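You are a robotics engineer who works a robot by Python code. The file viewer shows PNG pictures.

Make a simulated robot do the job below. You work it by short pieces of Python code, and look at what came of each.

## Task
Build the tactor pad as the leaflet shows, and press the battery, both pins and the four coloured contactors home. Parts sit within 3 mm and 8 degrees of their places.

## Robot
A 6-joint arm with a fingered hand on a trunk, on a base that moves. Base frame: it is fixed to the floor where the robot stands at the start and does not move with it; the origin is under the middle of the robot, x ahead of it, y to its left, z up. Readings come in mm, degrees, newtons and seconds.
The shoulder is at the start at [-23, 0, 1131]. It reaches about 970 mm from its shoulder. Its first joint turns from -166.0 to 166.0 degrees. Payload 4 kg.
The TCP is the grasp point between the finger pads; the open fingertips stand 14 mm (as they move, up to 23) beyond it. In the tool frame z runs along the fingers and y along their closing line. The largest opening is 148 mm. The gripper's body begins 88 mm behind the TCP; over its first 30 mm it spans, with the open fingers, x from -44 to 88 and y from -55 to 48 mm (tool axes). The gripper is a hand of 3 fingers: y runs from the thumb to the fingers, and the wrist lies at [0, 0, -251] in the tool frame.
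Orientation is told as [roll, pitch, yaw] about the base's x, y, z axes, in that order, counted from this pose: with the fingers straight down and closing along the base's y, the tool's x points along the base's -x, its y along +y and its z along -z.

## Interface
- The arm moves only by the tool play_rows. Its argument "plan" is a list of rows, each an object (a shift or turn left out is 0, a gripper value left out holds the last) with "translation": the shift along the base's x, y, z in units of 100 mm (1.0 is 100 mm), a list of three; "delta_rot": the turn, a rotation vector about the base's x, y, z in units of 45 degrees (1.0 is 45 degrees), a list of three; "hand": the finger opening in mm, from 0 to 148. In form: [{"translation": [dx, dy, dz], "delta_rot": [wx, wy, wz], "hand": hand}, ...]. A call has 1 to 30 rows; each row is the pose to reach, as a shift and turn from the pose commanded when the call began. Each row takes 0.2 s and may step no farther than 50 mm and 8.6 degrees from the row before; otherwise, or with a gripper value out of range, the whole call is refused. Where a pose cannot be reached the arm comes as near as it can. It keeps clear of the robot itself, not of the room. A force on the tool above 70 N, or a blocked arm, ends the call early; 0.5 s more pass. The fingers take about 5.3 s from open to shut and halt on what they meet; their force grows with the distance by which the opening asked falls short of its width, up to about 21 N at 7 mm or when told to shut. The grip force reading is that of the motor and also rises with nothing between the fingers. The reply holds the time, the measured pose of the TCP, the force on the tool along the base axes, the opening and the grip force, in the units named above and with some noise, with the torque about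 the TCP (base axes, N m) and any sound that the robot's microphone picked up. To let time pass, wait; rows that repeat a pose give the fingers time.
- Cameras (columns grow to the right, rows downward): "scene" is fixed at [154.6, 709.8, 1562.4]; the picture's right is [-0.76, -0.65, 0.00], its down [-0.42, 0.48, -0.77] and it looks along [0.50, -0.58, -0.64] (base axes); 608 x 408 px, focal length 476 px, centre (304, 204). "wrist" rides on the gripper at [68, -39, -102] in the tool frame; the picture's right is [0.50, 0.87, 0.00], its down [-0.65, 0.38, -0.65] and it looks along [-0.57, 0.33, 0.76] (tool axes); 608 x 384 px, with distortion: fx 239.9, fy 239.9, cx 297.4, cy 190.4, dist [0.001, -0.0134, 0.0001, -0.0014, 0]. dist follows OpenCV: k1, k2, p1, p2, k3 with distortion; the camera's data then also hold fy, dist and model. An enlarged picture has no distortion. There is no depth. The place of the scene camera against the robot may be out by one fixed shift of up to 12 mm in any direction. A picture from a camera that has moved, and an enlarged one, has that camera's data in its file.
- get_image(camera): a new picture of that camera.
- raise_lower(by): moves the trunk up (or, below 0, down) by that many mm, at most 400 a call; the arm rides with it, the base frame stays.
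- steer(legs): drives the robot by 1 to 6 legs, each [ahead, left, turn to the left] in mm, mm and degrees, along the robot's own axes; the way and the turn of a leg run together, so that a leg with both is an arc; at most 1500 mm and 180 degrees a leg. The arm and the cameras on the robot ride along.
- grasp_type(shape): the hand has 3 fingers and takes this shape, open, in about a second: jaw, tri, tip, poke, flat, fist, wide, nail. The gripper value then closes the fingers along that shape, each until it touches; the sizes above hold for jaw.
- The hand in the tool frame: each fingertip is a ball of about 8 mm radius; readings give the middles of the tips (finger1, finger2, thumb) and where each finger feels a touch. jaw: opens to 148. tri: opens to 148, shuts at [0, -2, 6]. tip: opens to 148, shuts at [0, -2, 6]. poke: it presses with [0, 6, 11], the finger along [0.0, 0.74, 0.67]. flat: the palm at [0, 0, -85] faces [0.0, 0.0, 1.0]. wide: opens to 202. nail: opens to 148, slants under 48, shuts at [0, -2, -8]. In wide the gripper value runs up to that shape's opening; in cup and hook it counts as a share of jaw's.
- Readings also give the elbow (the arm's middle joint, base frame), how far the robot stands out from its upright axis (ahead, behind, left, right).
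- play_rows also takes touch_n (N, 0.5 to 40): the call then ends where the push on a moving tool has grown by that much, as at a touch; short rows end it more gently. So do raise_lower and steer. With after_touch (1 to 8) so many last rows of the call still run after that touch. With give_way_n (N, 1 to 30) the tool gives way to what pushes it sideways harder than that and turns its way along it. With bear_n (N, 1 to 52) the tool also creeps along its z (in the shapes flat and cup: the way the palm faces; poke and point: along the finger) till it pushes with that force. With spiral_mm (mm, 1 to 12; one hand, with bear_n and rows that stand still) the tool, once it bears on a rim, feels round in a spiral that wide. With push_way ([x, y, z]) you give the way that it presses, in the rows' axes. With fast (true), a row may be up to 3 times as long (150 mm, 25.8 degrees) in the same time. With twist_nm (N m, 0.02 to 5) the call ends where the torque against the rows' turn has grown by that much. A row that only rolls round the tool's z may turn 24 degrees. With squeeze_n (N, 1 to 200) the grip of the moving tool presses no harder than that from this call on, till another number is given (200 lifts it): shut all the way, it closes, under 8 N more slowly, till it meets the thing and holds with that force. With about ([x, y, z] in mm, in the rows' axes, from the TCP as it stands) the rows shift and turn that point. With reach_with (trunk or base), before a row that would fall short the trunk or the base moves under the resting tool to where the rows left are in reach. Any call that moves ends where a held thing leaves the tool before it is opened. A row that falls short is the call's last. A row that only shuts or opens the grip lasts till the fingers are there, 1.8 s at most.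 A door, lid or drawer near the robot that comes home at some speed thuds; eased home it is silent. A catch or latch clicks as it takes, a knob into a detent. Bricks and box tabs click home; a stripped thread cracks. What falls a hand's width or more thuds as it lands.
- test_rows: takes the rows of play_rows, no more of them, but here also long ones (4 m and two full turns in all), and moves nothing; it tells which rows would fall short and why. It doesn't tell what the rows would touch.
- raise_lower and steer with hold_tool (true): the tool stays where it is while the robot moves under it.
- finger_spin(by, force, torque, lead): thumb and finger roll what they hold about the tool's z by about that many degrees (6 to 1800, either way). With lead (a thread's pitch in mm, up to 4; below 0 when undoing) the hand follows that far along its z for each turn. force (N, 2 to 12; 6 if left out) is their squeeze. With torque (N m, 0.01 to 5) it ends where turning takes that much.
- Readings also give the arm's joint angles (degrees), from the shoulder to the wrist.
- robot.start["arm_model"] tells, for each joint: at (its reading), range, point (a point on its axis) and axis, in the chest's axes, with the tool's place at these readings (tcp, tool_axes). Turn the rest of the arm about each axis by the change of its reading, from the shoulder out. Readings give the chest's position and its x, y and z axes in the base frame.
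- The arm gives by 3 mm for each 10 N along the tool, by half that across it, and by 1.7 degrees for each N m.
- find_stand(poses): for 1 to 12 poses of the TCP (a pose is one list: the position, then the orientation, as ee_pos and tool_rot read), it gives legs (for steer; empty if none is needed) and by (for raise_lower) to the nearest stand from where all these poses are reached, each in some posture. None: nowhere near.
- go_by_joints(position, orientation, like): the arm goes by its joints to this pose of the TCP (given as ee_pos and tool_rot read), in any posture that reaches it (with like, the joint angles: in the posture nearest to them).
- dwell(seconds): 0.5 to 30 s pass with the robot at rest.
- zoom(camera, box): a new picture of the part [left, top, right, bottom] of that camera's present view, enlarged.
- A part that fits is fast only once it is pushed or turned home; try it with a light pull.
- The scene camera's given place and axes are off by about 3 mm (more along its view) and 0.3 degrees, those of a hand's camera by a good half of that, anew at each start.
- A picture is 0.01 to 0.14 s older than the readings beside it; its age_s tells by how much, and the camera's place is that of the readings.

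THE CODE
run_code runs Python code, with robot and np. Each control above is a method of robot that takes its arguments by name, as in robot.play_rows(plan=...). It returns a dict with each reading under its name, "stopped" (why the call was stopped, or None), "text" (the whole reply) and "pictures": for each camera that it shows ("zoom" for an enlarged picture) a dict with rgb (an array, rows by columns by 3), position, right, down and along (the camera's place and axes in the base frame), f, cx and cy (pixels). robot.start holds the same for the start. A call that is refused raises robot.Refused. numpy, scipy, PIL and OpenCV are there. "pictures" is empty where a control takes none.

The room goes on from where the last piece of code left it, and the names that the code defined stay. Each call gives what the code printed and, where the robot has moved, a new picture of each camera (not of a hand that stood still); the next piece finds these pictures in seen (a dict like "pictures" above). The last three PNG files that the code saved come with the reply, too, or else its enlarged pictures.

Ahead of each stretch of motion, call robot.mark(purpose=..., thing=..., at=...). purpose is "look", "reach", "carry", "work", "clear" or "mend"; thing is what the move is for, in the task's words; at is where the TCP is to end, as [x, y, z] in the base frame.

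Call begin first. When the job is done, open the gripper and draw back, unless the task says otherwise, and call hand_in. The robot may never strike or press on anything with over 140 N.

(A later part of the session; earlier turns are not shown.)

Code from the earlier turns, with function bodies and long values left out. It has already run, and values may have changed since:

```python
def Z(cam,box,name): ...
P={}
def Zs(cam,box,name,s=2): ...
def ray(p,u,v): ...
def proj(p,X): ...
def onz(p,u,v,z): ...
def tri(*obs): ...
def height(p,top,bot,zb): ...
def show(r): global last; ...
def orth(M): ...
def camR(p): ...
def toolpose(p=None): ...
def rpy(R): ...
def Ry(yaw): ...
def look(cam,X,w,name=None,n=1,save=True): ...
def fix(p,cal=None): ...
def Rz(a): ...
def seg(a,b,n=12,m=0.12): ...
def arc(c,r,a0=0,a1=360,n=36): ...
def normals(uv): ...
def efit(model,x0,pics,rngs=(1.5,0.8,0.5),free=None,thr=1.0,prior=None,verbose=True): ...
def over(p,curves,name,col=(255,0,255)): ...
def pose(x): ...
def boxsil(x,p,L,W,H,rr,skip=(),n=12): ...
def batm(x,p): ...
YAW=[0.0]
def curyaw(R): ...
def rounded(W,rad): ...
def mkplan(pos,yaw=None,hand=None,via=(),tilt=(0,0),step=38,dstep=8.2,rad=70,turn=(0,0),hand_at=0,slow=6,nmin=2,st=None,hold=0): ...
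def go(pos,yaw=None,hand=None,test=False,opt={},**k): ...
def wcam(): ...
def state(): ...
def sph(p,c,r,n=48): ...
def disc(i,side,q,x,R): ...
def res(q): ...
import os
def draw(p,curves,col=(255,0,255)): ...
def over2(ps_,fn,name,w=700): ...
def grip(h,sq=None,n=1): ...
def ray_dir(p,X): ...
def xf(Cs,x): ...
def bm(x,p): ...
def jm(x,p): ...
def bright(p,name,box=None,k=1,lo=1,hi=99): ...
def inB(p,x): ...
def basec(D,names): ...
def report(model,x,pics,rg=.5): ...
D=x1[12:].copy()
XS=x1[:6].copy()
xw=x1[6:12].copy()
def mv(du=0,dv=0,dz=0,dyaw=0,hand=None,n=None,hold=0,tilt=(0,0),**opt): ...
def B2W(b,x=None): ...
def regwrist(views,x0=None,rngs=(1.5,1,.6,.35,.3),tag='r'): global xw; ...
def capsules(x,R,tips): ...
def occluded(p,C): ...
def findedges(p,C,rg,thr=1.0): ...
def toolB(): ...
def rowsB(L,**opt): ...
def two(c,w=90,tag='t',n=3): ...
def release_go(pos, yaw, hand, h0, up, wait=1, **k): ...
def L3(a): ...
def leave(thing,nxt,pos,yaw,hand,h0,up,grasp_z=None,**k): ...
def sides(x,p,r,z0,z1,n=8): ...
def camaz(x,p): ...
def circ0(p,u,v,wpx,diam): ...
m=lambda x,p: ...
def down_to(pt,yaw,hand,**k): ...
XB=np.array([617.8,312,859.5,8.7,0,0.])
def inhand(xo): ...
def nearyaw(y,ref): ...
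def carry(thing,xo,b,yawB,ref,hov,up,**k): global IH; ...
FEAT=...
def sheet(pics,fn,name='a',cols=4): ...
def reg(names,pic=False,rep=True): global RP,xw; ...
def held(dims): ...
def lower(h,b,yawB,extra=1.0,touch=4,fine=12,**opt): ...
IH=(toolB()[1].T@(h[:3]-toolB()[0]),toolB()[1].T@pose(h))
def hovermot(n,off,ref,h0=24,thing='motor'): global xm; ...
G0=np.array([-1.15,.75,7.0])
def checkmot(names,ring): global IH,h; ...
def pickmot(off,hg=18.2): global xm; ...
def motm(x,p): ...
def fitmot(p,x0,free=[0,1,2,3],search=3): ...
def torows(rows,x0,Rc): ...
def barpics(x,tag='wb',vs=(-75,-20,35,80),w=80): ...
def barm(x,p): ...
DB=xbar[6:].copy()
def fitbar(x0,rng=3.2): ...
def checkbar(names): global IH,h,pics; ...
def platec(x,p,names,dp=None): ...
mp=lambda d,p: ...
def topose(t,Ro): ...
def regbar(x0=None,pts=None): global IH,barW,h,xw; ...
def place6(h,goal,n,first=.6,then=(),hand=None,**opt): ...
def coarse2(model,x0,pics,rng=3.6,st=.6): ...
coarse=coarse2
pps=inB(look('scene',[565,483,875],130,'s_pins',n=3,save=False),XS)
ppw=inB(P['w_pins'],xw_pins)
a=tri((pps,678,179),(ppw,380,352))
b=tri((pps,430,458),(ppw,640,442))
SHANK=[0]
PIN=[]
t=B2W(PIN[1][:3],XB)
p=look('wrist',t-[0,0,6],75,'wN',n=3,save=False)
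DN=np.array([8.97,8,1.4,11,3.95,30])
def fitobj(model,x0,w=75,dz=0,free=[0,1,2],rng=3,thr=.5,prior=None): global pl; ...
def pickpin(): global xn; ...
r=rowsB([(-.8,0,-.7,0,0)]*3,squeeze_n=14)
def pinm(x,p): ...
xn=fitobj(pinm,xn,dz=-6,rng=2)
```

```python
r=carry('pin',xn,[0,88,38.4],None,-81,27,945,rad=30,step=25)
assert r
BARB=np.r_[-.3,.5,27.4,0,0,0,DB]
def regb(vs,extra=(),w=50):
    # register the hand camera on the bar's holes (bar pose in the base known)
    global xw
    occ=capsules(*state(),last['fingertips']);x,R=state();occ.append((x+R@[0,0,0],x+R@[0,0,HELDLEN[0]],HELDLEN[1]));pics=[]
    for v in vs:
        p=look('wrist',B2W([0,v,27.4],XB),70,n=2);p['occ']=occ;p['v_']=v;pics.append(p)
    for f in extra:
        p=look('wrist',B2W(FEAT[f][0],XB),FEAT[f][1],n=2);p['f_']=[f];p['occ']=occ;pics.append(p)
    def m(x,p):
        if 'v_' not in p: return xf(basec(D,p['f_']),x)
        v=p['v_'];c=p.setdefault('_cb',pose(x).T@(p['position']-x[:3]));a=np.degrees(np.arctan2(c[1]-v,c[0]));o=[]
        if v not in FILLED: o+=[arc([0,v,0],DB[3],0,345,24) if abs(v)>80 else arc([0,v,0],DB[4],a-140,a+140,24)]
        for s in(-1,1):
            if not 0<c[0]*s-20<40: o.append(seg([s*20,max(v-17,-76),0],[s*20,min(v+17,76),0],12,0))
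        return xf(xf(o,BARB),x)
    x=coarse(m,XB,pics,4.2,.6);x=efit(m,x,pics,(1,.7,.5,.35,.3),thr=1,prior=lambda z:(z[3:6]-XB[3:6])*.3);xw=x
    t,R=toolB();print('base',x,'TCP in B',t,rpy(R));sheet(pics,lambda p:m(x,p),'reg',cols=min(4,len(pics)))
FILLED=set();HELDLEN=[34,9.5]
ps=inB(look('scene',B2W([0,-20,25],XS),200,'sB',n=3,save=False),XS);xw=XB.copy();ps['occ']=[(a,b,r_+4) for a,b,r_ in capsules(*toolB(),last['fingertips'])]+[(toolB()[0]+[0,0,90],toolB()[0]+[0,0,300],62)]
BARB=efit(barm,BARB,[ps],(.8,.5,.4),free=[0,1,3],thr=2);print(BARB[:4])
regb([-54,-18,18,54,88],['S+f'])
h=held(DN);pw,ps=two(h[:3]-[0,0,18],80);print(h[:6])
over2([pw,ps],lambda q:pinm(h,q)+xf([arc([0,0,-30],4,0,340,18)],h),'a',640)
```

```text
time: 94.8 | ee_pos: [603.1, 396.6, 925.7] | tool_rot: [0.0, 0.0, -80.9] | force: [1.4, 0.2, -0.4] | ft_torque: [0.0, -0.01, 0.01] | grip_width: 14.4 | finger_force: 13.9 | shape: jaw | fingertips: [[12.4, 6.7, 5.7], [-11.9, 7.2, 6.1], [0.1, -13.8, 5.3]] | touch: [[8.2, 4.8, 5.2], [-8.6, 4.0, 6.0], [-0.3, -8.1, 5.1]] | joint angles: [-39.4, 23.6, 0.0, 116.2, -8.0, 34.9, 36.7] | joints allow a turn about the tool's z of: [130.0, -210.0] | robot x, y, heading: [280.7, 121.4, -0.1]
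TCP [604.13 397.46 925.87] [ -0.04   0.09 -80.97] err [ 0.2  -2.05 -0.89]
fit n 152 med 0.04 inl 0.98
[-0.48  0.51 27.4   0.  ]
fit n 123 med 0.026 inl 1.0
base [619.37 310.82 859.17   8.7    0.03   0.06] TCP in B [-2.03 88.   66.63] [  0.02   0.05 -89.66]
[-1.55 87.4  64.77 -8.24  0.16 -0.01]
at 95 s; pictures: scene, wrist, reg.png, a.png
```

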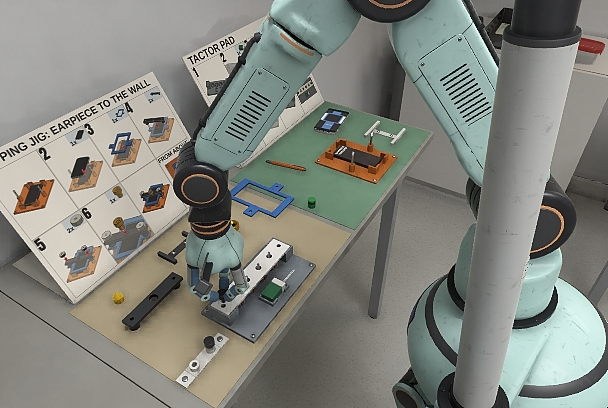

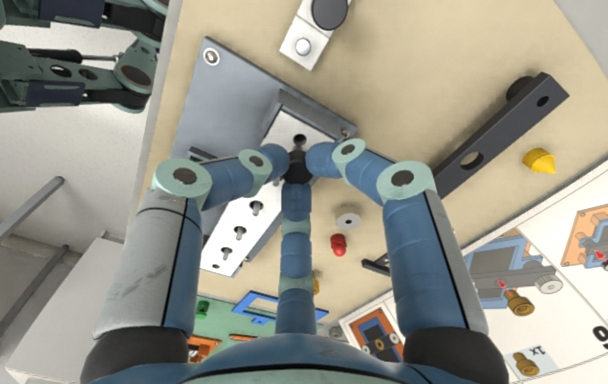

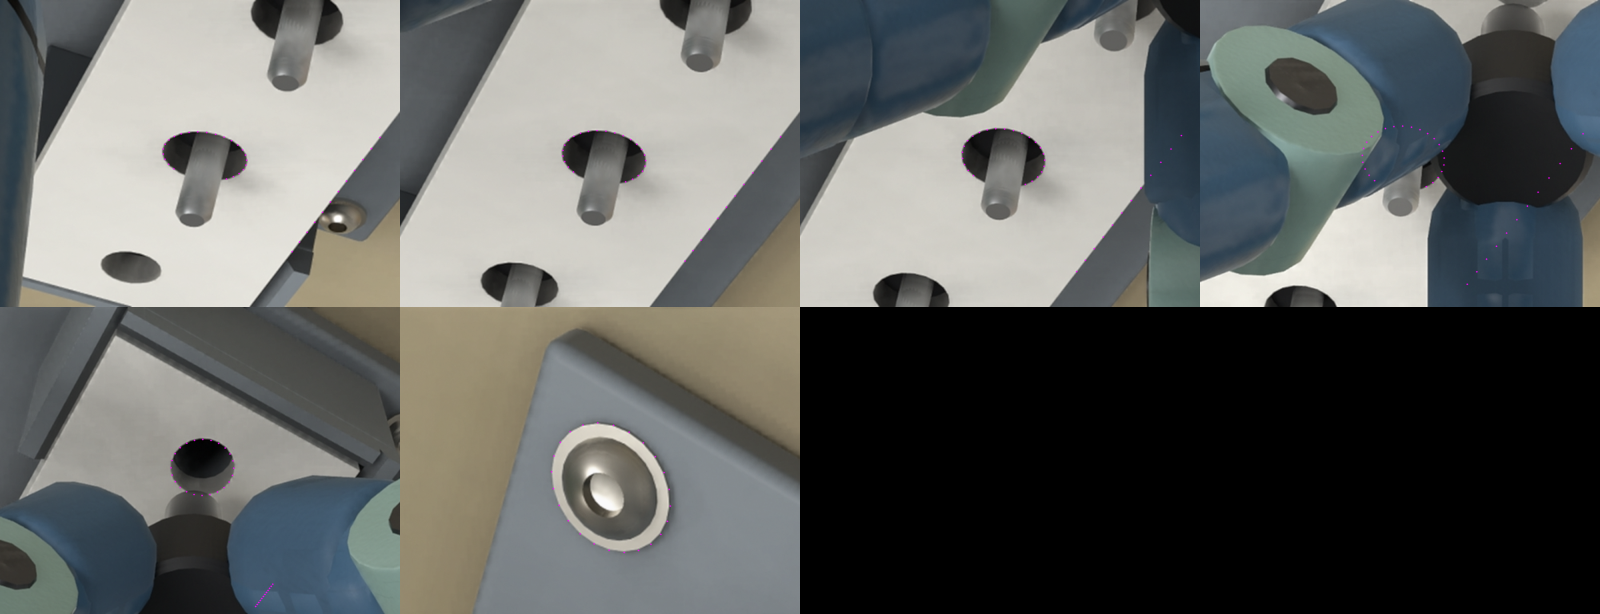

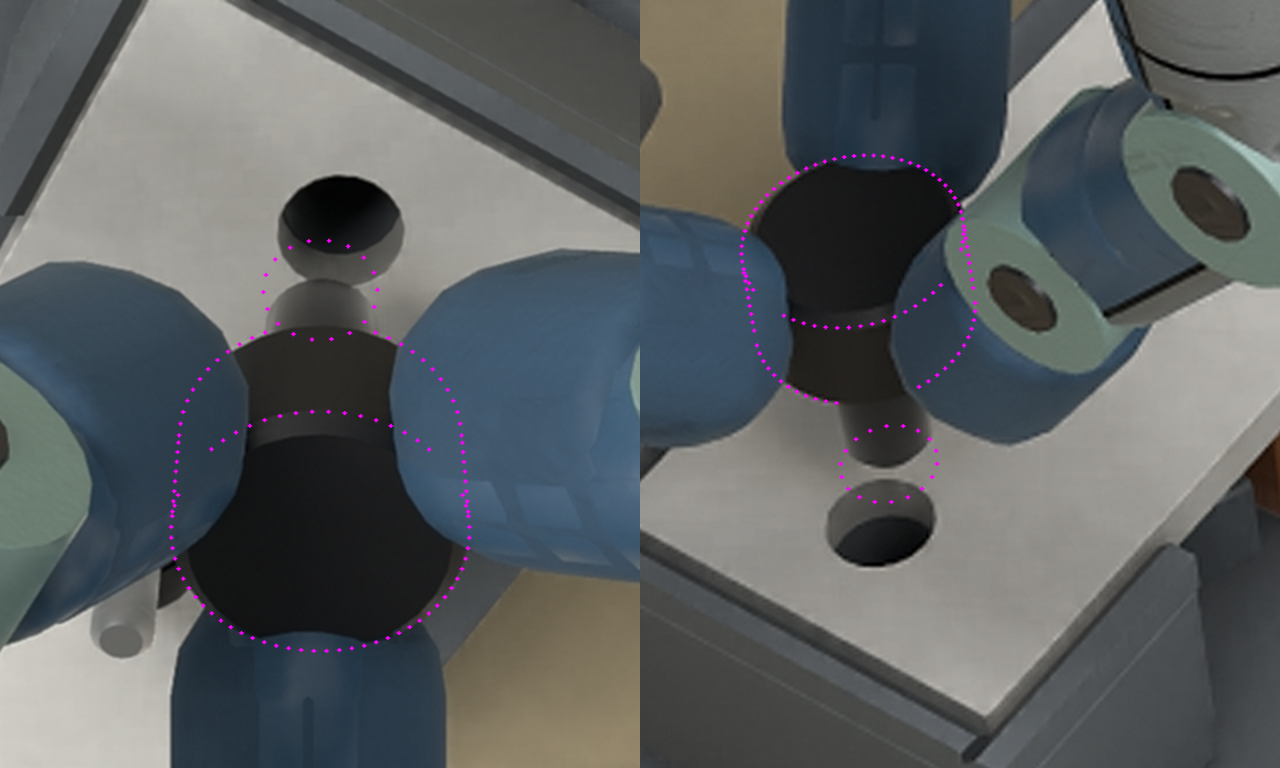

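```python
DN[4]=3.7
r=lower(h,[-.5,88.2,38.4],None,extra=0,touch=5,fine=20)
def checkpin(vs,extra):
    global h,IH
    regb(vs,extra);h=held(DN);hw=fitobj(pinm,np.r_[B2W(h[:3]),0,0,0,DN],dz=-6,rng=2);IH=inhand(hw);h=held(DN)
    pw,ps=two(h[:3]-[0,0,10],80);print('pin top in B',h[:3])
    over2([pw,ps],lambda q:pinm(h,q),'a',560);os.remove('reg.png')
FILLED={88};checkpin([-88,-54,-18,18],['S+f'])
```

```text
shift [  1.05   0.8  -26.37] 0
time: 97.1 | ee_pos: [605.5, 399.5, 910.8] | tool_rot: [0.0, 0.0, -80.9] | force: [0.1, -1.3, -2.8] | ft_torque: [-0.04, 0.04, -0.01] | grip_width: 14.4 | finger_force: 14.1 | shape: jaw | fingertips: [[12.8, 7.0, 5.4], [-11.9, 7.2, 6.1], [0.0, -14.1, 5.6]] | touch: [[8.2, 5.3, 5.4], [-7.4, 4.2, 6.1], [0.2, -8.0, 5.1]] | joint angles: [-39.4, 25.8, 0.0, 115.8, -8.5, 33.1, 37.3] | joints allow a turn about the tool's z of: [130.0, -210.0] | robot x, y, heading: [280.7, 121.4, -0.1] | stopped in row 9: the force on the tool changed by as much as was asked; the commanded pose now lies on the row's line, as far along as the tool got
TCP B [-0.2  92.28 52.06] [ -0.    -0.07 -89.62]
fit n 157 med 0.026 inl 0.9
base [619.48 313.34 860.99   8.43   0.04   0.44] TCP in B [-1.43 89.86 50.13] [  0.37  -0.15 -89.36]
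fit n 21 med 0.093 inl 1.0
[606.44 399.71 906.49   0.     0.     0.  ] from tips [-1.26  0.05 -2.19]
pin top in B [-0.58 87.44 45.34]
at 97 s; pictures: scene, wrist, a.png
```

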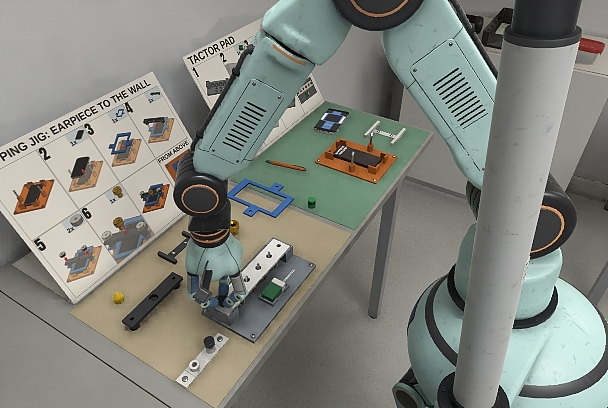

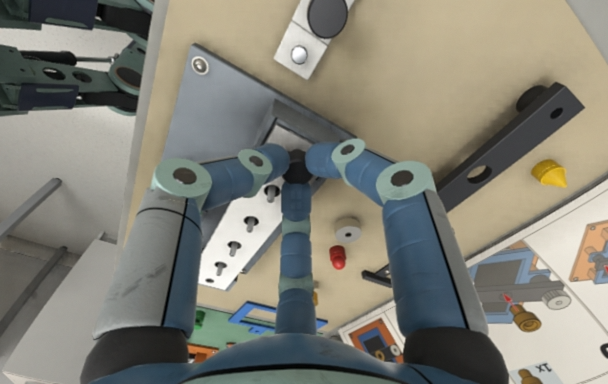

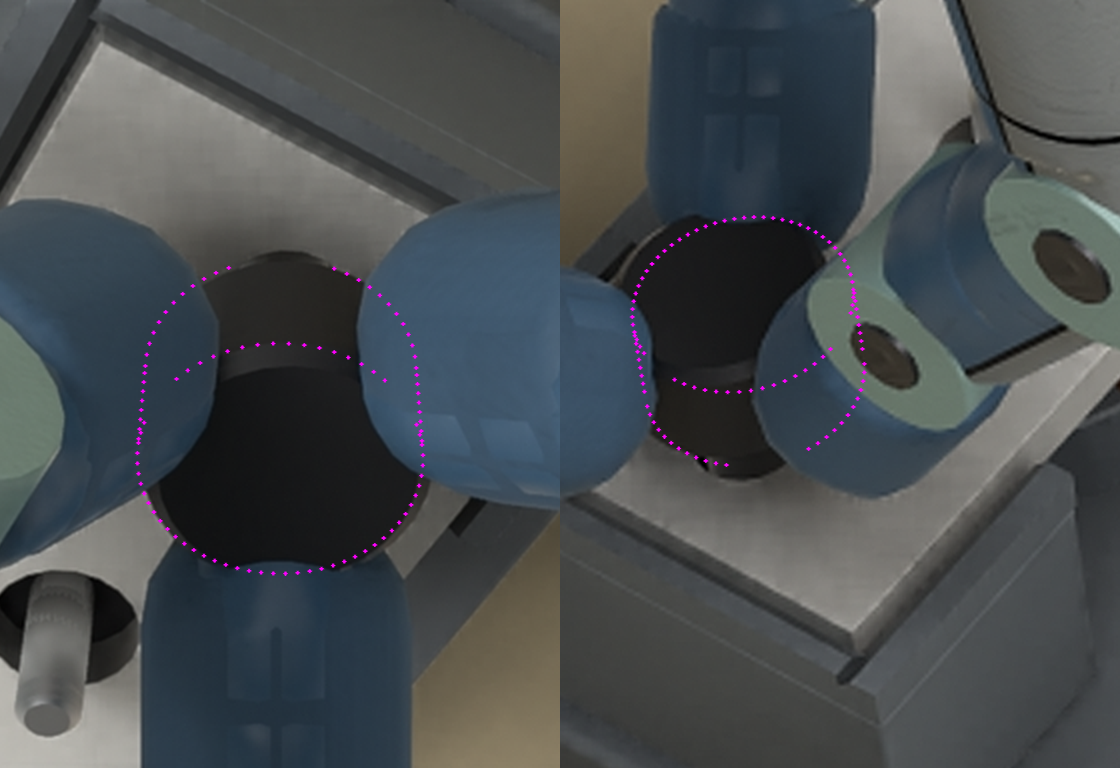

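```python
IH=(G0+[.54,-.28,-5.14],IH[1])
robot.mark(purpose='work',thing='pin',at=L3(B2W([-.5,88.6,40.3],XB)))
r=rowsB([(.6,-1.1,-z) for z in(.5,2,3.5,5,6.5,8,9.5,11,12.5,14,15,15,15)],touch_n=25)
def checkpin(vs,extra):
    global h
    regb(vs,extra);h=held(DN)
    pw,ps=two(h[:3]-[0,0,10],80);print('pin top in B',h[:3])
    over2([pw,ps],lambda q:pinm(h,q),'a',560);os.remove('reg.png')
checkpin([-88,-54,-18,18],['S+f'])
```

```text
time: 99.9 | ee_pos: [605.0, 398.9, 901.9] | tool_rot: [0.2, 0.0, -80.9] | force: [-4.4, -2.3, 16.7] | mean force: [-2.76, -2.28, 14.89] | ft_torque: [-0.08, 0.02, -0.01] | grip_width: 15.2 | finger_force: 14.2 | shape: jaw | fingertips: [[11.6, 6.0, 4.7], [-12.3, 5.6, 5.6], [0.0, -14.1, 5.6]] | touch: [[7.1, 3.9, 5.1], [-8.9, 4.2, 8.2], [-0.1, -10.4, 6.0]] | joint angles: [-39.2, 27.0, 0.0, 115.8, -8.8, 31.8, 37.4] | joints allow a turn about the tool's z of: [130.0, -210.0] | robot x, y, heading: [280.7, 121.4, -0.1]
TCP B [-1.93 87.26 40.98] [  0.59  -0.05 -89.31]
fit n 152 med 0.027 inl 0.91
base [618.27 311.2  860.52   8.52   0.09   0.6 ] TCP in B [-0.4  89.26 41.34] [  0.75  -0.12 -89.39]
pin top in B [ 0.1  88.65 39.49]
at 100 s; pictures: scene, wrist, a.png
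```

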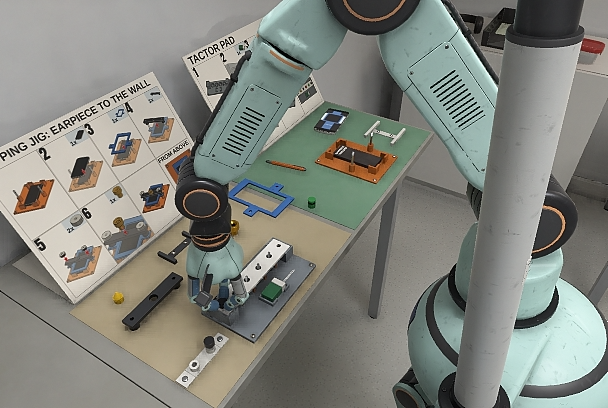

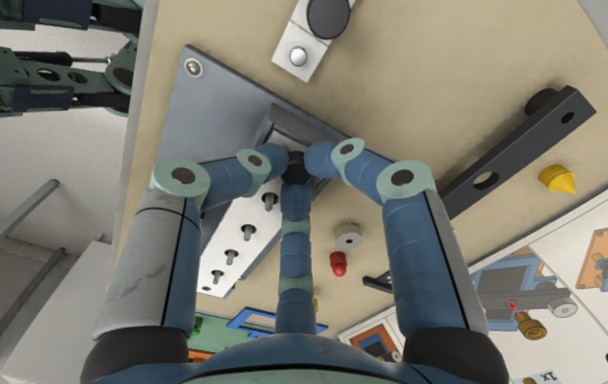

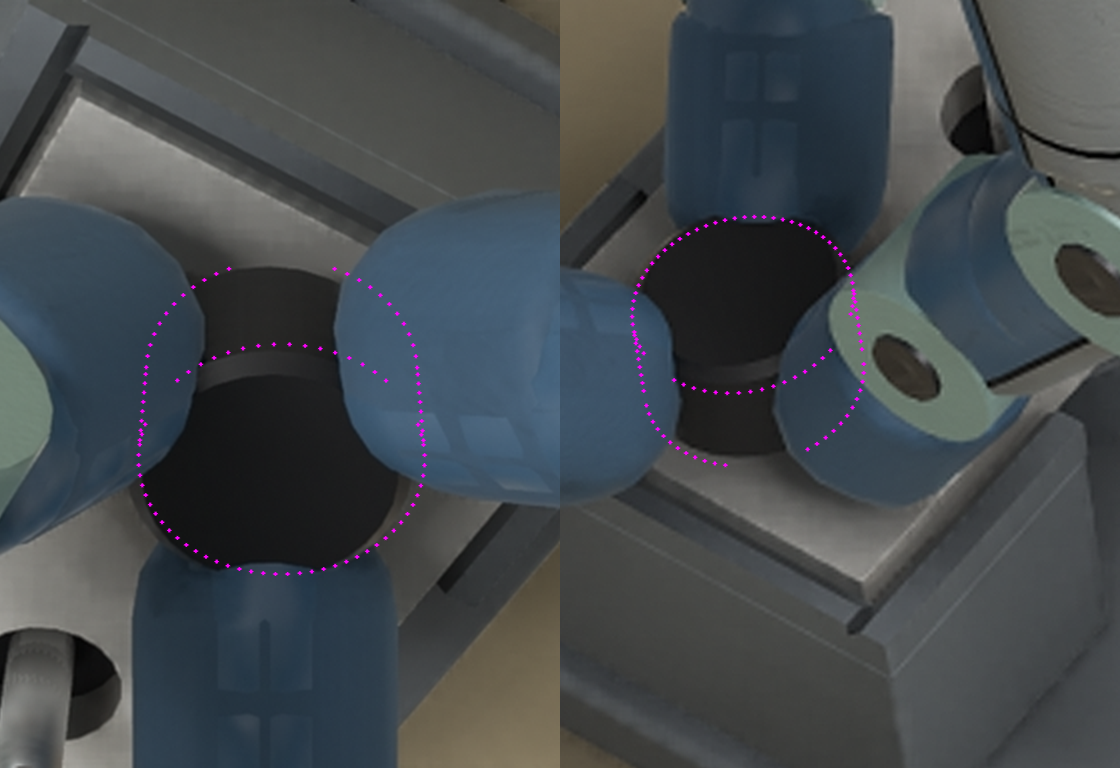

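```python
r=rowsB([(-.4,-.3,-z) for z in(1.5,3,4.2,5.2,5.2,5.2)],touch_n=18)
checkpin([-88,-54,-18,18],['S+f'])
```

```text
time: 101.3 | ee_pos: [604.7, 398.7, 901.5] | tool_rot: [0.3, 0.1, -80.9] | force: [-2.0, -0.5, 26.4] | mean force: [-2.03, -0.7, 25.98] | ft_torque: [-0.04, 0.06, 0.04] | grip_width: 16.2 | finger_force: 13.6 | shape: jaw | fingertips: [[12.4, 7.3, 5.0], [-12.3, 5.6, 5.6], [0.0, -14.1, 5.6]] | touch: [[8.1, 5.4, 7.3], [-8.8, 4.8, 7.9], [0.0, -10.4, 7.1]] | joint angles: [-39.2, 27.0, 0.0, 115.9, -8.8, 31.5, 37.4] | joints allow a turn about the tool's z of: [130.0, -210.0] | robot x, y, heading: [280.7, 121.4, -0.1]
TCP B [ 0.76 89.87 40.85] [  0.77   0.06 -89.33]
fit n 151 med 0.035 inl 0.97
base [619.6  312.   860.12   8.55   0.11   0.8 ] TCP in B [-0.76 89.31 41.16] [  0.97   0.   -89.37]
pin top in B [-0.25 88.71 39.31]
at 101 s; pictures: scene, wrist, a.png
```

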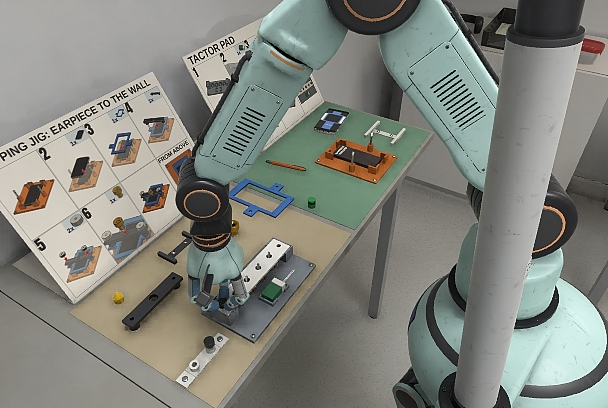

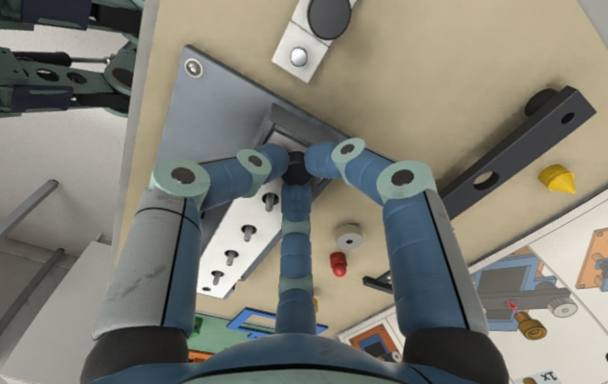

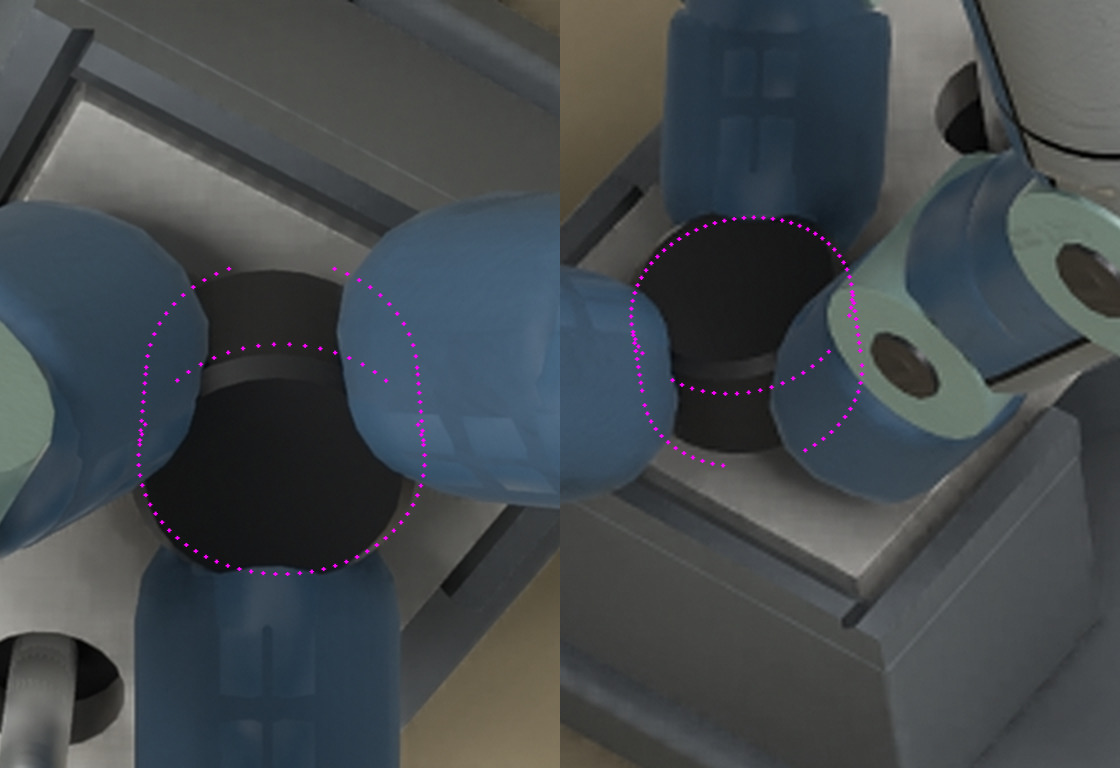

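```python
r=rowsB([(0,-.3,5),(0,-.6,9,0,21),(0,-.6,10,0,21),(0,-.6,18,0,21),(0,-.6,25,0,21),(0,-.6,27,0,0),(0,-.6,27,0,0)])
checkpin([-88,-54,-18,18],['S+f'])
ps=inB(P['ts'],XS);ps['occ']=capsules(*toolB(),last['fingertips'])
y=efit(pinm,np.r_[0,88,40.8,0,0,0,DN],[ps],(1,.6,.4),free=[2],thr=.5);print(y[:3])
```

```text
time: 103.2 | ee_pos: [605.6, 398.9, 919.7] | tool_rot: [0.1, 0.0, -80.9] | force: [-0.5, -0.4, -0.1] | ft_torque: [0.01, 0.02, 0.01] | grip_width: 0.1 | finger_force: 3.9 | shape: jaw | fingertips: [[7.0, 3.8, 7.4], [-7.2, 4.2, 7.5], [0.0, -8.2, 7.1]] | joint angles: [-39.3, 24.7, 0.0, 115.8, -8.2, 34.0, 36.9] | joints allow a turn about the tool's z of: [130.0, -210.0] | robot x, y, heading: [280.7, 121.4, -0.1]
TCP B [-0.98 89.26 57.6 ] [  0.84  -0.02 -89.52]
fit n 104 med 0.018 inl 0.89
base [619.15 312.3  859.2    8.46   0.2    1.03] TCP in B [-0.95 89.02 58.34] [  1.05  -0.14 -89.43]
pin top in B [-0.44 88.41 56.49]
fit n 38 med 0.153 inl 0.66
[ 0.   88.   39.93]
at 103 s; pictures: scene, wrist, a.png
```

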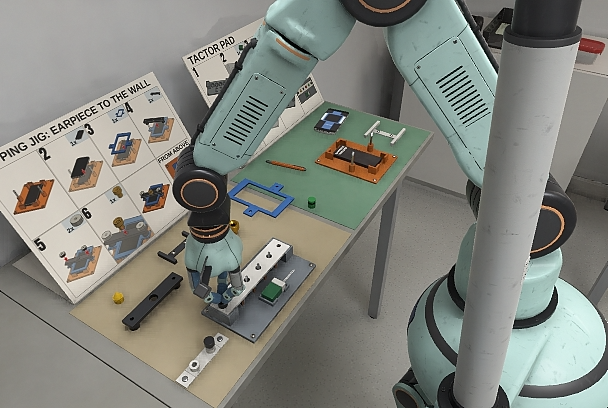

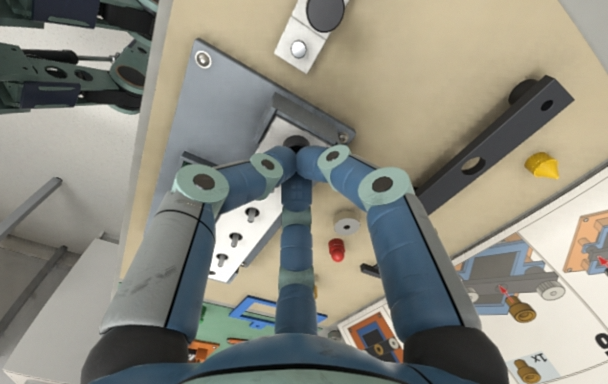

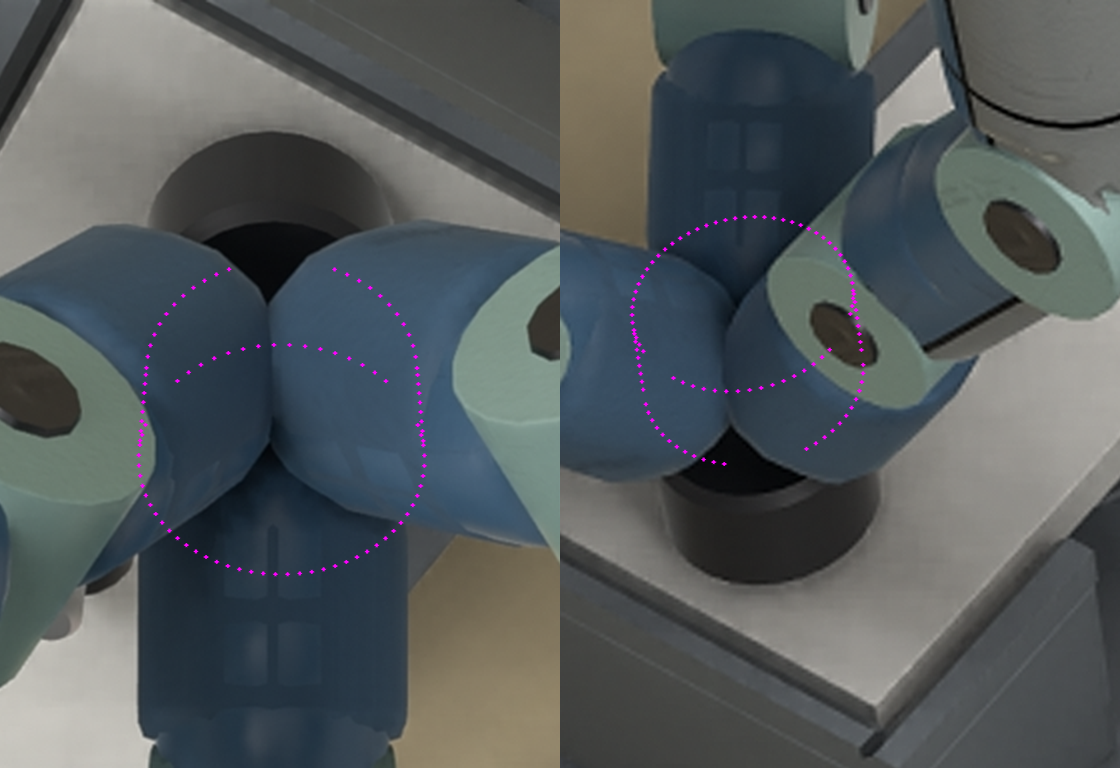

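```python
r=rowsB([(0,0,-z) for z in(2,4,6,8,10,11.5,13,13,13)],touch_n=30)
def pinz(v):
    ps=inB(look('scene',B2W([0,v,33],XS),100,'ts',n=4,save=False),XS);ps['occ']=capsules(*toolB(),last['fingertips'])
    m=lambda x,p: xf([arc([0,0,-1.4],8.97,camaz(x,p)-70,camaz(x,p)+70,24),arc([0,0,-11],8.97,camaz(x,p)-80,camaz(x,p)+80,24)]+sides(x,p,8.97,-11,-1.4),x)
    y=efit(m,np.r_[0,v,39.3,0,0,0,DN],[ps],(1.2,.8,.5,.4),free=[2],thr=.5);print('pin top (scene, on axis)',y[:3]);over2([ps],lambda q:m(y,q),'a',560)
pinz(88)
```

```text
time: 105.1 | ee_pos: [606.7, 398.4, 913.4] | tool_rot: [0.3, 0.1, -80.9] | force: [-0.4, -1.3, 21.1] | mean force: [-0.9, -1.11, 21.0] | ft_torque: [0.01, 0.02, -0.02] | grip_width: 0.1 | finger_force: 4.7 | shape: jaw | fingertips: [[6.3, 3.2, 5.3], [-5.9, 2.6, 6.1], [-0.7, -8.2, 6.2]] | touch: [[3.2, 0.6, 10.7], [-4.1, 1.1, 11.2], -] | joint angles: [-39.2, 25.5, 0.0, 115.8, -8.4, 33.1, 36.9] | joints allow a turn about the tool's z of: [130.0, -210.0] | robot x, y, heading: [280.7, 121.4, -0.1] | heard: snap
TCP B [-0.62 88.61 54.81] [  1.21  -0.1  -89.39]
fit n 40 med 0.096 inl 0.9
pin top (scene, on axis) [ 0.   88.   38.28]
at 105 s; pictures: scene, wrist, a.png
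```

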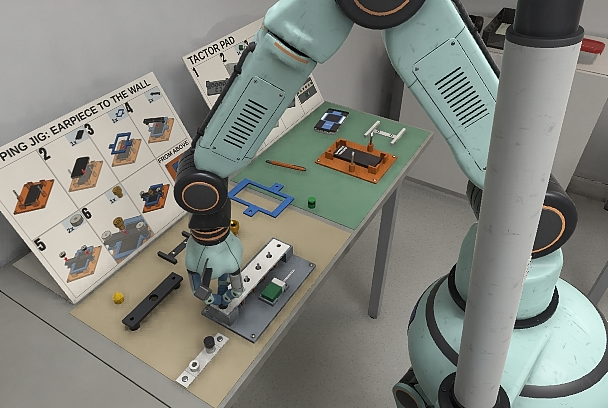

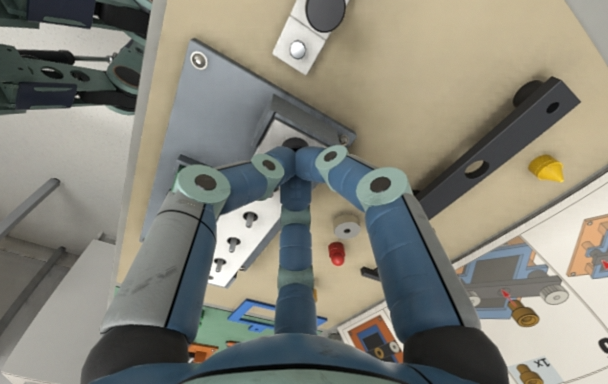

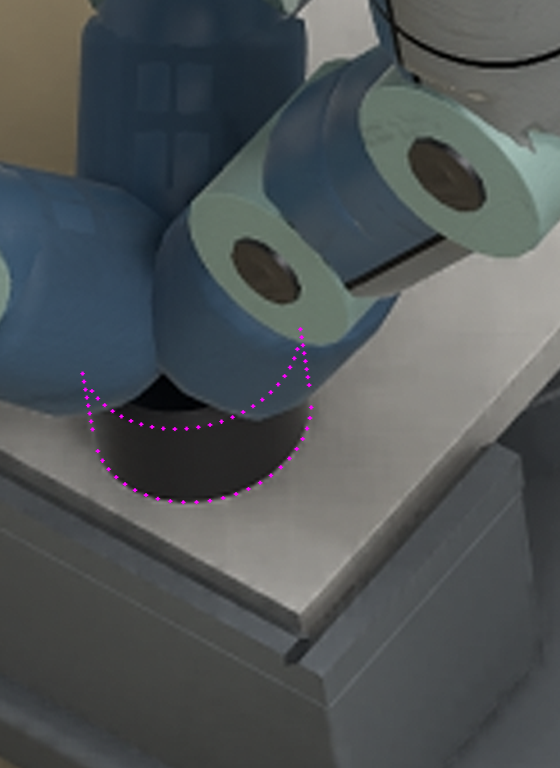

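```python
r=rowsB([(0,0,6),(0,0,11,0,27),(0,0,11,0,27),(0,0,11,0,27),(0,0,11,0,27),(0,0,6,0,27),(0,0,1,0,27),(0,0,-2.3,0,27),(0,0,-2.3,0,0),(0,0,-2.3,0,0),(0,0,-2.3,0,0)],squeeze_n=10)
r=rowsB([(0,0,1),(0,0,2),(0,0,2),(0,0,2)])
pinz(88)
```

```text
time: 108.5 | ee_pos: [605.2, 397.8, 902.6] | tool_rot: [0.0, 0.0, -80.8] | force: [-0.4, 0.3, 0.2] | mean force: [-0.61, 0.4, -0.06] | ft_torque: [-0.04, 0.05, 0.0] | grip_width: 13.6 | finger_force: 10.1 | shape: jaw | fingertips: [[12.5, 6.9, 5.6], [-10.9, 7.3, 4.8], [0.4, -15.1, 6.2]] | touch: [[8.4, 4.8, 6.0], [-6.9, 3.3, 5.8], [0.2, -9.7, 6.0]] | joint angles: [-39.1, 26.7, 0.0, 116.0, -8.6, 31.9, 37.1] | joints allow a turn about the tool's z of: [130.0, -210.0] | robot x, y, heading: [280.7, 121.4, -0.1]
TCP B [-0.32 87.89 42.68] [  0.97  -0.37 -89.36]
time: 109.4 | ee_pos: [605.9, 396.9, 903.7] | tool_rot: [0.0, 0.0, -80.8] | force: [0.0, -0.4, -2.8] | mean force: [-1.06, 0.34, -3.25] | ft_torque: [-0.05, 0.01, 0.04] | grip_width: 13.2 | finger_force: 9.2 | shape: jaw | fingertips: [[12.0, 7.4, 5.8], [-12.0, 6.7, 6.2], [0.4, -15.1, 6.2]] | touch: [[7.8, 4.9, 6.9], [-6.8, 2.6, 5.3], [-0.5, -9.2, 6.6]] | joint angles: [-39.1, 26.6, 0.0, 116.0, -8.6, 32.0, 37.1] | joints allow a turn about the tool's z of: [130.0, -210.0] | robot x, y, heading: [280.7, 121.4, -0.1]
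TCP B [-2.01 89.27 43.17] [  0.89  -0.19 -89.34]
fit n 16 med 0.053 inl 1.0
pin top (scene, on axis) [ 0.   88.   38.27]
at 109 s; pictures: scene, wrist, a.png
```

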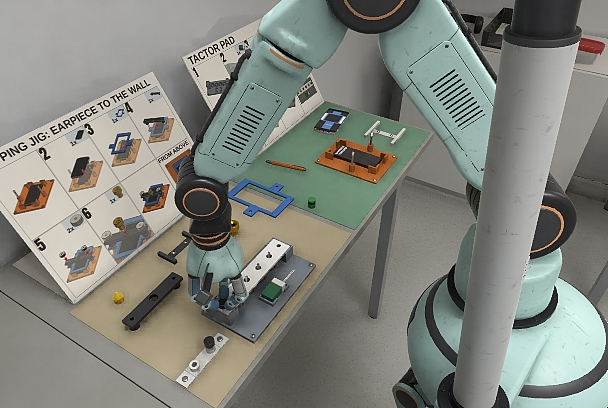

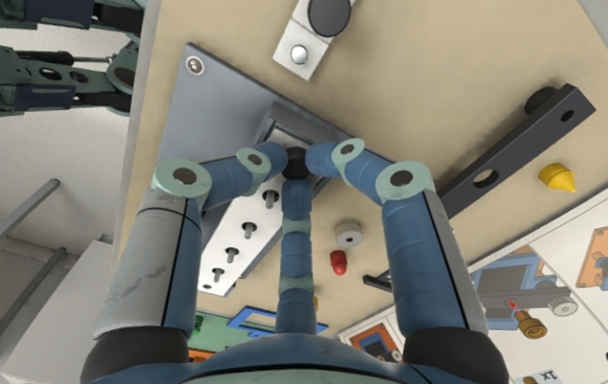

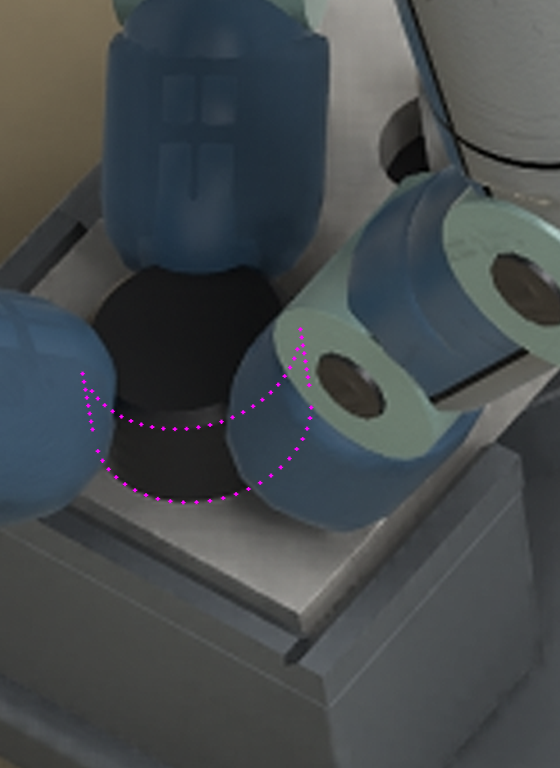

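```python
look('wrist',[785,505,865],70,'w_yel2',n=2,save=False);look('wrist',[733,316,865],70,'w_red4',n=2,save=False)
t=B2W(PIN[0][:3],XB)+[0,-.5,1]
r=leave('pin','pin',t+[0,0,22],-81,28,27,932,t[2]+5,rad=30,hand_at=15,step=22)
xn=fitobj(pinm,np.r_[t,0,0,0,DN],dz=-6,rng=4)
over2([pl],lambda q:pinm(xn,q),'b',500)
r=down_to(xn[:3]-[0,0,2.2],YAW[0],None)
x,R=state();xn[:3]=x+R@(G0+[0,0,-2.2]);xn=fitobj(pinm,xn,dz=-6)
over2([pl],lambda q:pinm(xn,q),'a',500)
```

```text
time: 110.4 | ee_pos: [607.1, 399.2, 905.3] | tool_rot: [0.1, 0.1, -80.8] | force: [0.2, -0.1, -0.8] | mean force: [-0.38, -0.34, -1.47] | ft_torque: [0.0, 0.01, 0.01] | grip_width: 27.4 | finger_force: 0.2 | shape: jaw | fingertips: [[18.9, 11.3, 6.4], [-17.9, 10.3, 6.6], [-0.3, -22.8, 6.1]] | joint angles: [-39.1, 26.4, 0.0, 116.0, -8.6, 32.1, 37.1] | joints allow a turn about the tool's z of: [130.0, -210.0] | robot x, y, heading: [280.7, 121.4, -0.1]
time: 112.2 | ee_pos: [571.8, 459.4, 907.5] | tool_rot: [0.2, -0.2, -80.8] | force: [0.8, 0.0, 0.2] | ft_torque: [0.0, -0.02, 0.0] | grip_width: 27.5 | finger_force: 0.1 | shape: jaw | fingertips: [[18.9, 11.3, 6.4], [-17.9, 11.3, 5.8], [0.1, -20.9, 5.8]] | joint angles: [-47.8, 28.5, 0.0, 112.6, -9.9, 34.4, 46.7] | joints allow a turn about the tool's z of: [120.0, -220.0] | robot x, y, heading: [280.7, 121.4, -0.1]
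TCP [571.49 459.7  907.9 ] [  0.03  -0.07 -80.96] err [-0.08 -1.6   1.72]
fit n 100 med 0.026 inl 1.0
[572.01 461.14 884.2    0.     0.     0.  ] from tips [ 2.52 -0.03 16.69]
time: 113.1 | ee_pos: [571.0, 460.4, 888.2] | tool_rot: [0.3, -0.1, -80.8] | force: [0.9, -0.7, 0.4] | ft_torque: [0.03, 0.01, 0.02] | grip_width: 27.5 | finger_force: 0.0 | shape: jaw | fingertips: [[18.9, 11.3, 6.4], [-17.9, 11.3, 5.8], [0.1, -20.9, 5.8]] | joint angles: [-47.8, 30.9, 0.0, 112.4, -10.5, 32.2, 47.4] | joints allow a turn about the tool's z of: [120.0, -220.0] | robot x, y, heading: [280.7, 121.4, -0.1]
TCP [571.64 461.62 887.96] [  0.11  -0.07 -80.96] err [ 0.55 -0.54 -1.05]
fit n 99 med 0.022 inl 0.99
[571.9  460.23 883.07   0.     0.     0.  ] from tips [-0.26 -0.73 -2.11]
at 113 s; pictures: scene, wrist, b.png, a.png
```

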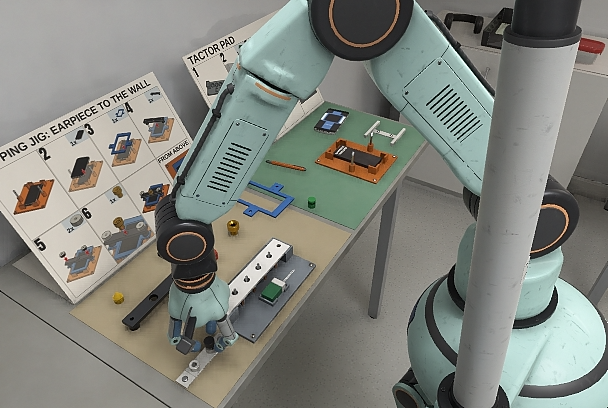

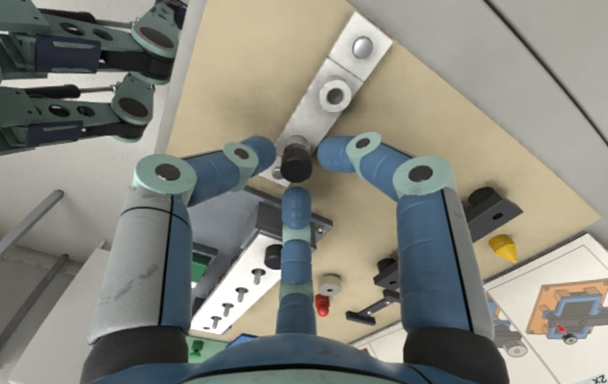

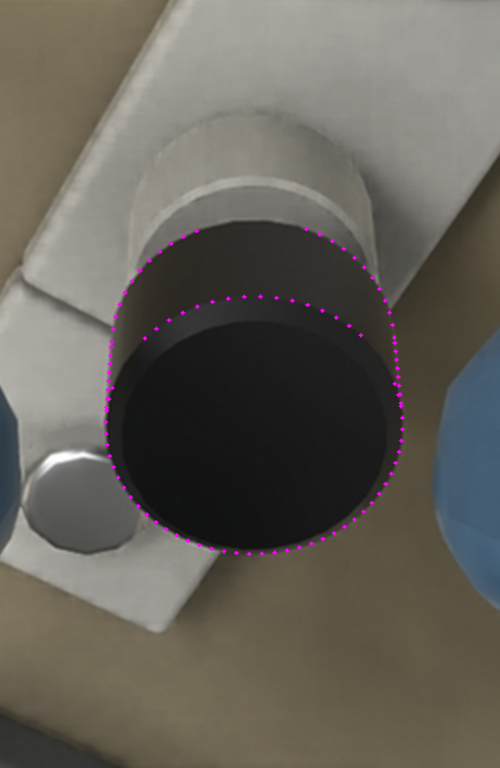

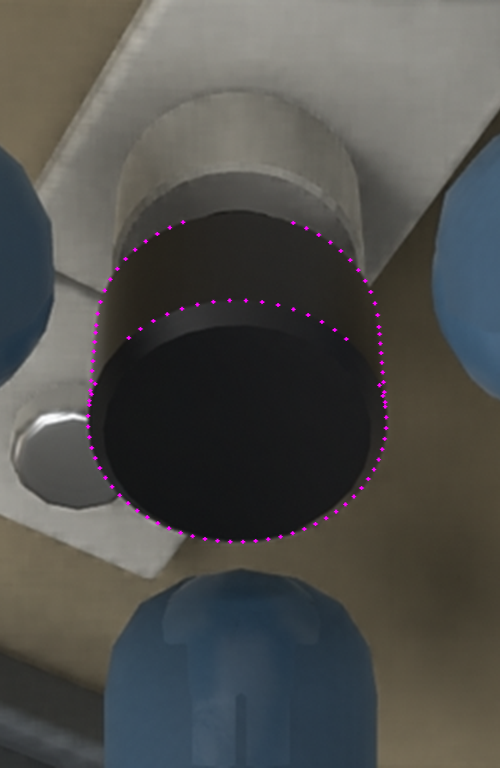

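```python
r=grip(0,14,n=2)
x,R=state();tc=np.mean(last['fingertips'],0);ax0=x+R@(G0+[tc[0],tc[1],0])
xn=fitobj(pinm,xn,dz=-6,rng=1,prior=lambda z:(z[:2]-ax0[:2])*.3)
assert r['finger_force']>3 and 9<r['grip_width']<20 and np.array(r['touch']).shape==(3,3)
r=carry('pin',xn,[0,-88,38.4],None,-81,24,955,rad=30,step=34)
assert r
regb([-88,-54,-18,18],['S-f'])
h=held(DN);pw,ps=two(h[:3]-[0,0,18],80);print(h[:6])
over2([pw,ps],lambda q:pinm(h,q)+xf([arc([0,0,-25.5],3.7,0,340,18)],h),'a',560)
```

```text
time: 114.4 | ee_pos: [570.9, 460.3, 888.3] | tool_rot: [0.3, -0.1, -80.8] | force: [-0.3, -0.5, 0.3] | mean force: [-0.22, -0.05, 0.12] | ft_torque: [0.0, -0.02, -0.01] | grip_width: 14.3 | finger_force: 13.9 | shape: jaw | fingertips: [[13.1, 7.2, 4.5], [-12.1, 7.5, 5.1], [-0.4, -13.1, 4.5]] | touch: [[8.3, 6.4, 5.9], [-7.2, 5.0, 5.9], [1.2, -8.3, 6.3]] | joint angles: [-47.8, 30.9, 0.0, 112.4, -10.5, 32.2, 47.4] | joints allow a turn about the tool's z of: [120.0, -220.0] | robot x, y, heading: [280.7, 121.4, -0.1]
fit n 21 med 0.033 inl 0.9
[572.87 460.15 882.64   0.     0.     0.  ] from tips [-0.32  0.37 -1.49]
time: 117.2 | ee_pos: [629.1, 225.9, 927.0] | tool_rot: [0.2, -0.1, -80.9] | force: [0.4, 0.0, -0.5] | ft_torque: [-0.03, 0.01, 0.0] | grip_width: 14.3 | finger_force: 13.9 | shape: jaw | fingertips: [[13.1, 7.2, 4.5], [-12.1, 7.5, 5.1], [-0.4, -13.1, 4.5]] | touch: [[9.1, 5.9, 5.3], [-6.5, 6.8, 6.1], [0.2, -7.8, 5.9]] | joint angles: [-16.4, 16.5, 0.0, 126.9, -4.3, 29.6, 11.1] | joints allow a turn about the tool's z of: [160.0, -180.0] | robot x, y, heading: [280.7, 121.4, -0.1]
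TCP [629.29 226.88 928.05] [  0.03  -0.02 -80.97] err [-0.49  0.59  0.64]
fit n 112 med 0.027 inl 0.9
base [618.38 311.33 860.61   8.6    0.42   0.09] TCP in B [ -1.87 -84.63  68.07] [  0.06  -0.45 -89.57]
[ -0.73 -86.13  62.57  -8.59  -0.39   0.05]
at 117 s; pictures: scene, wrist, reg.png, a.png
```

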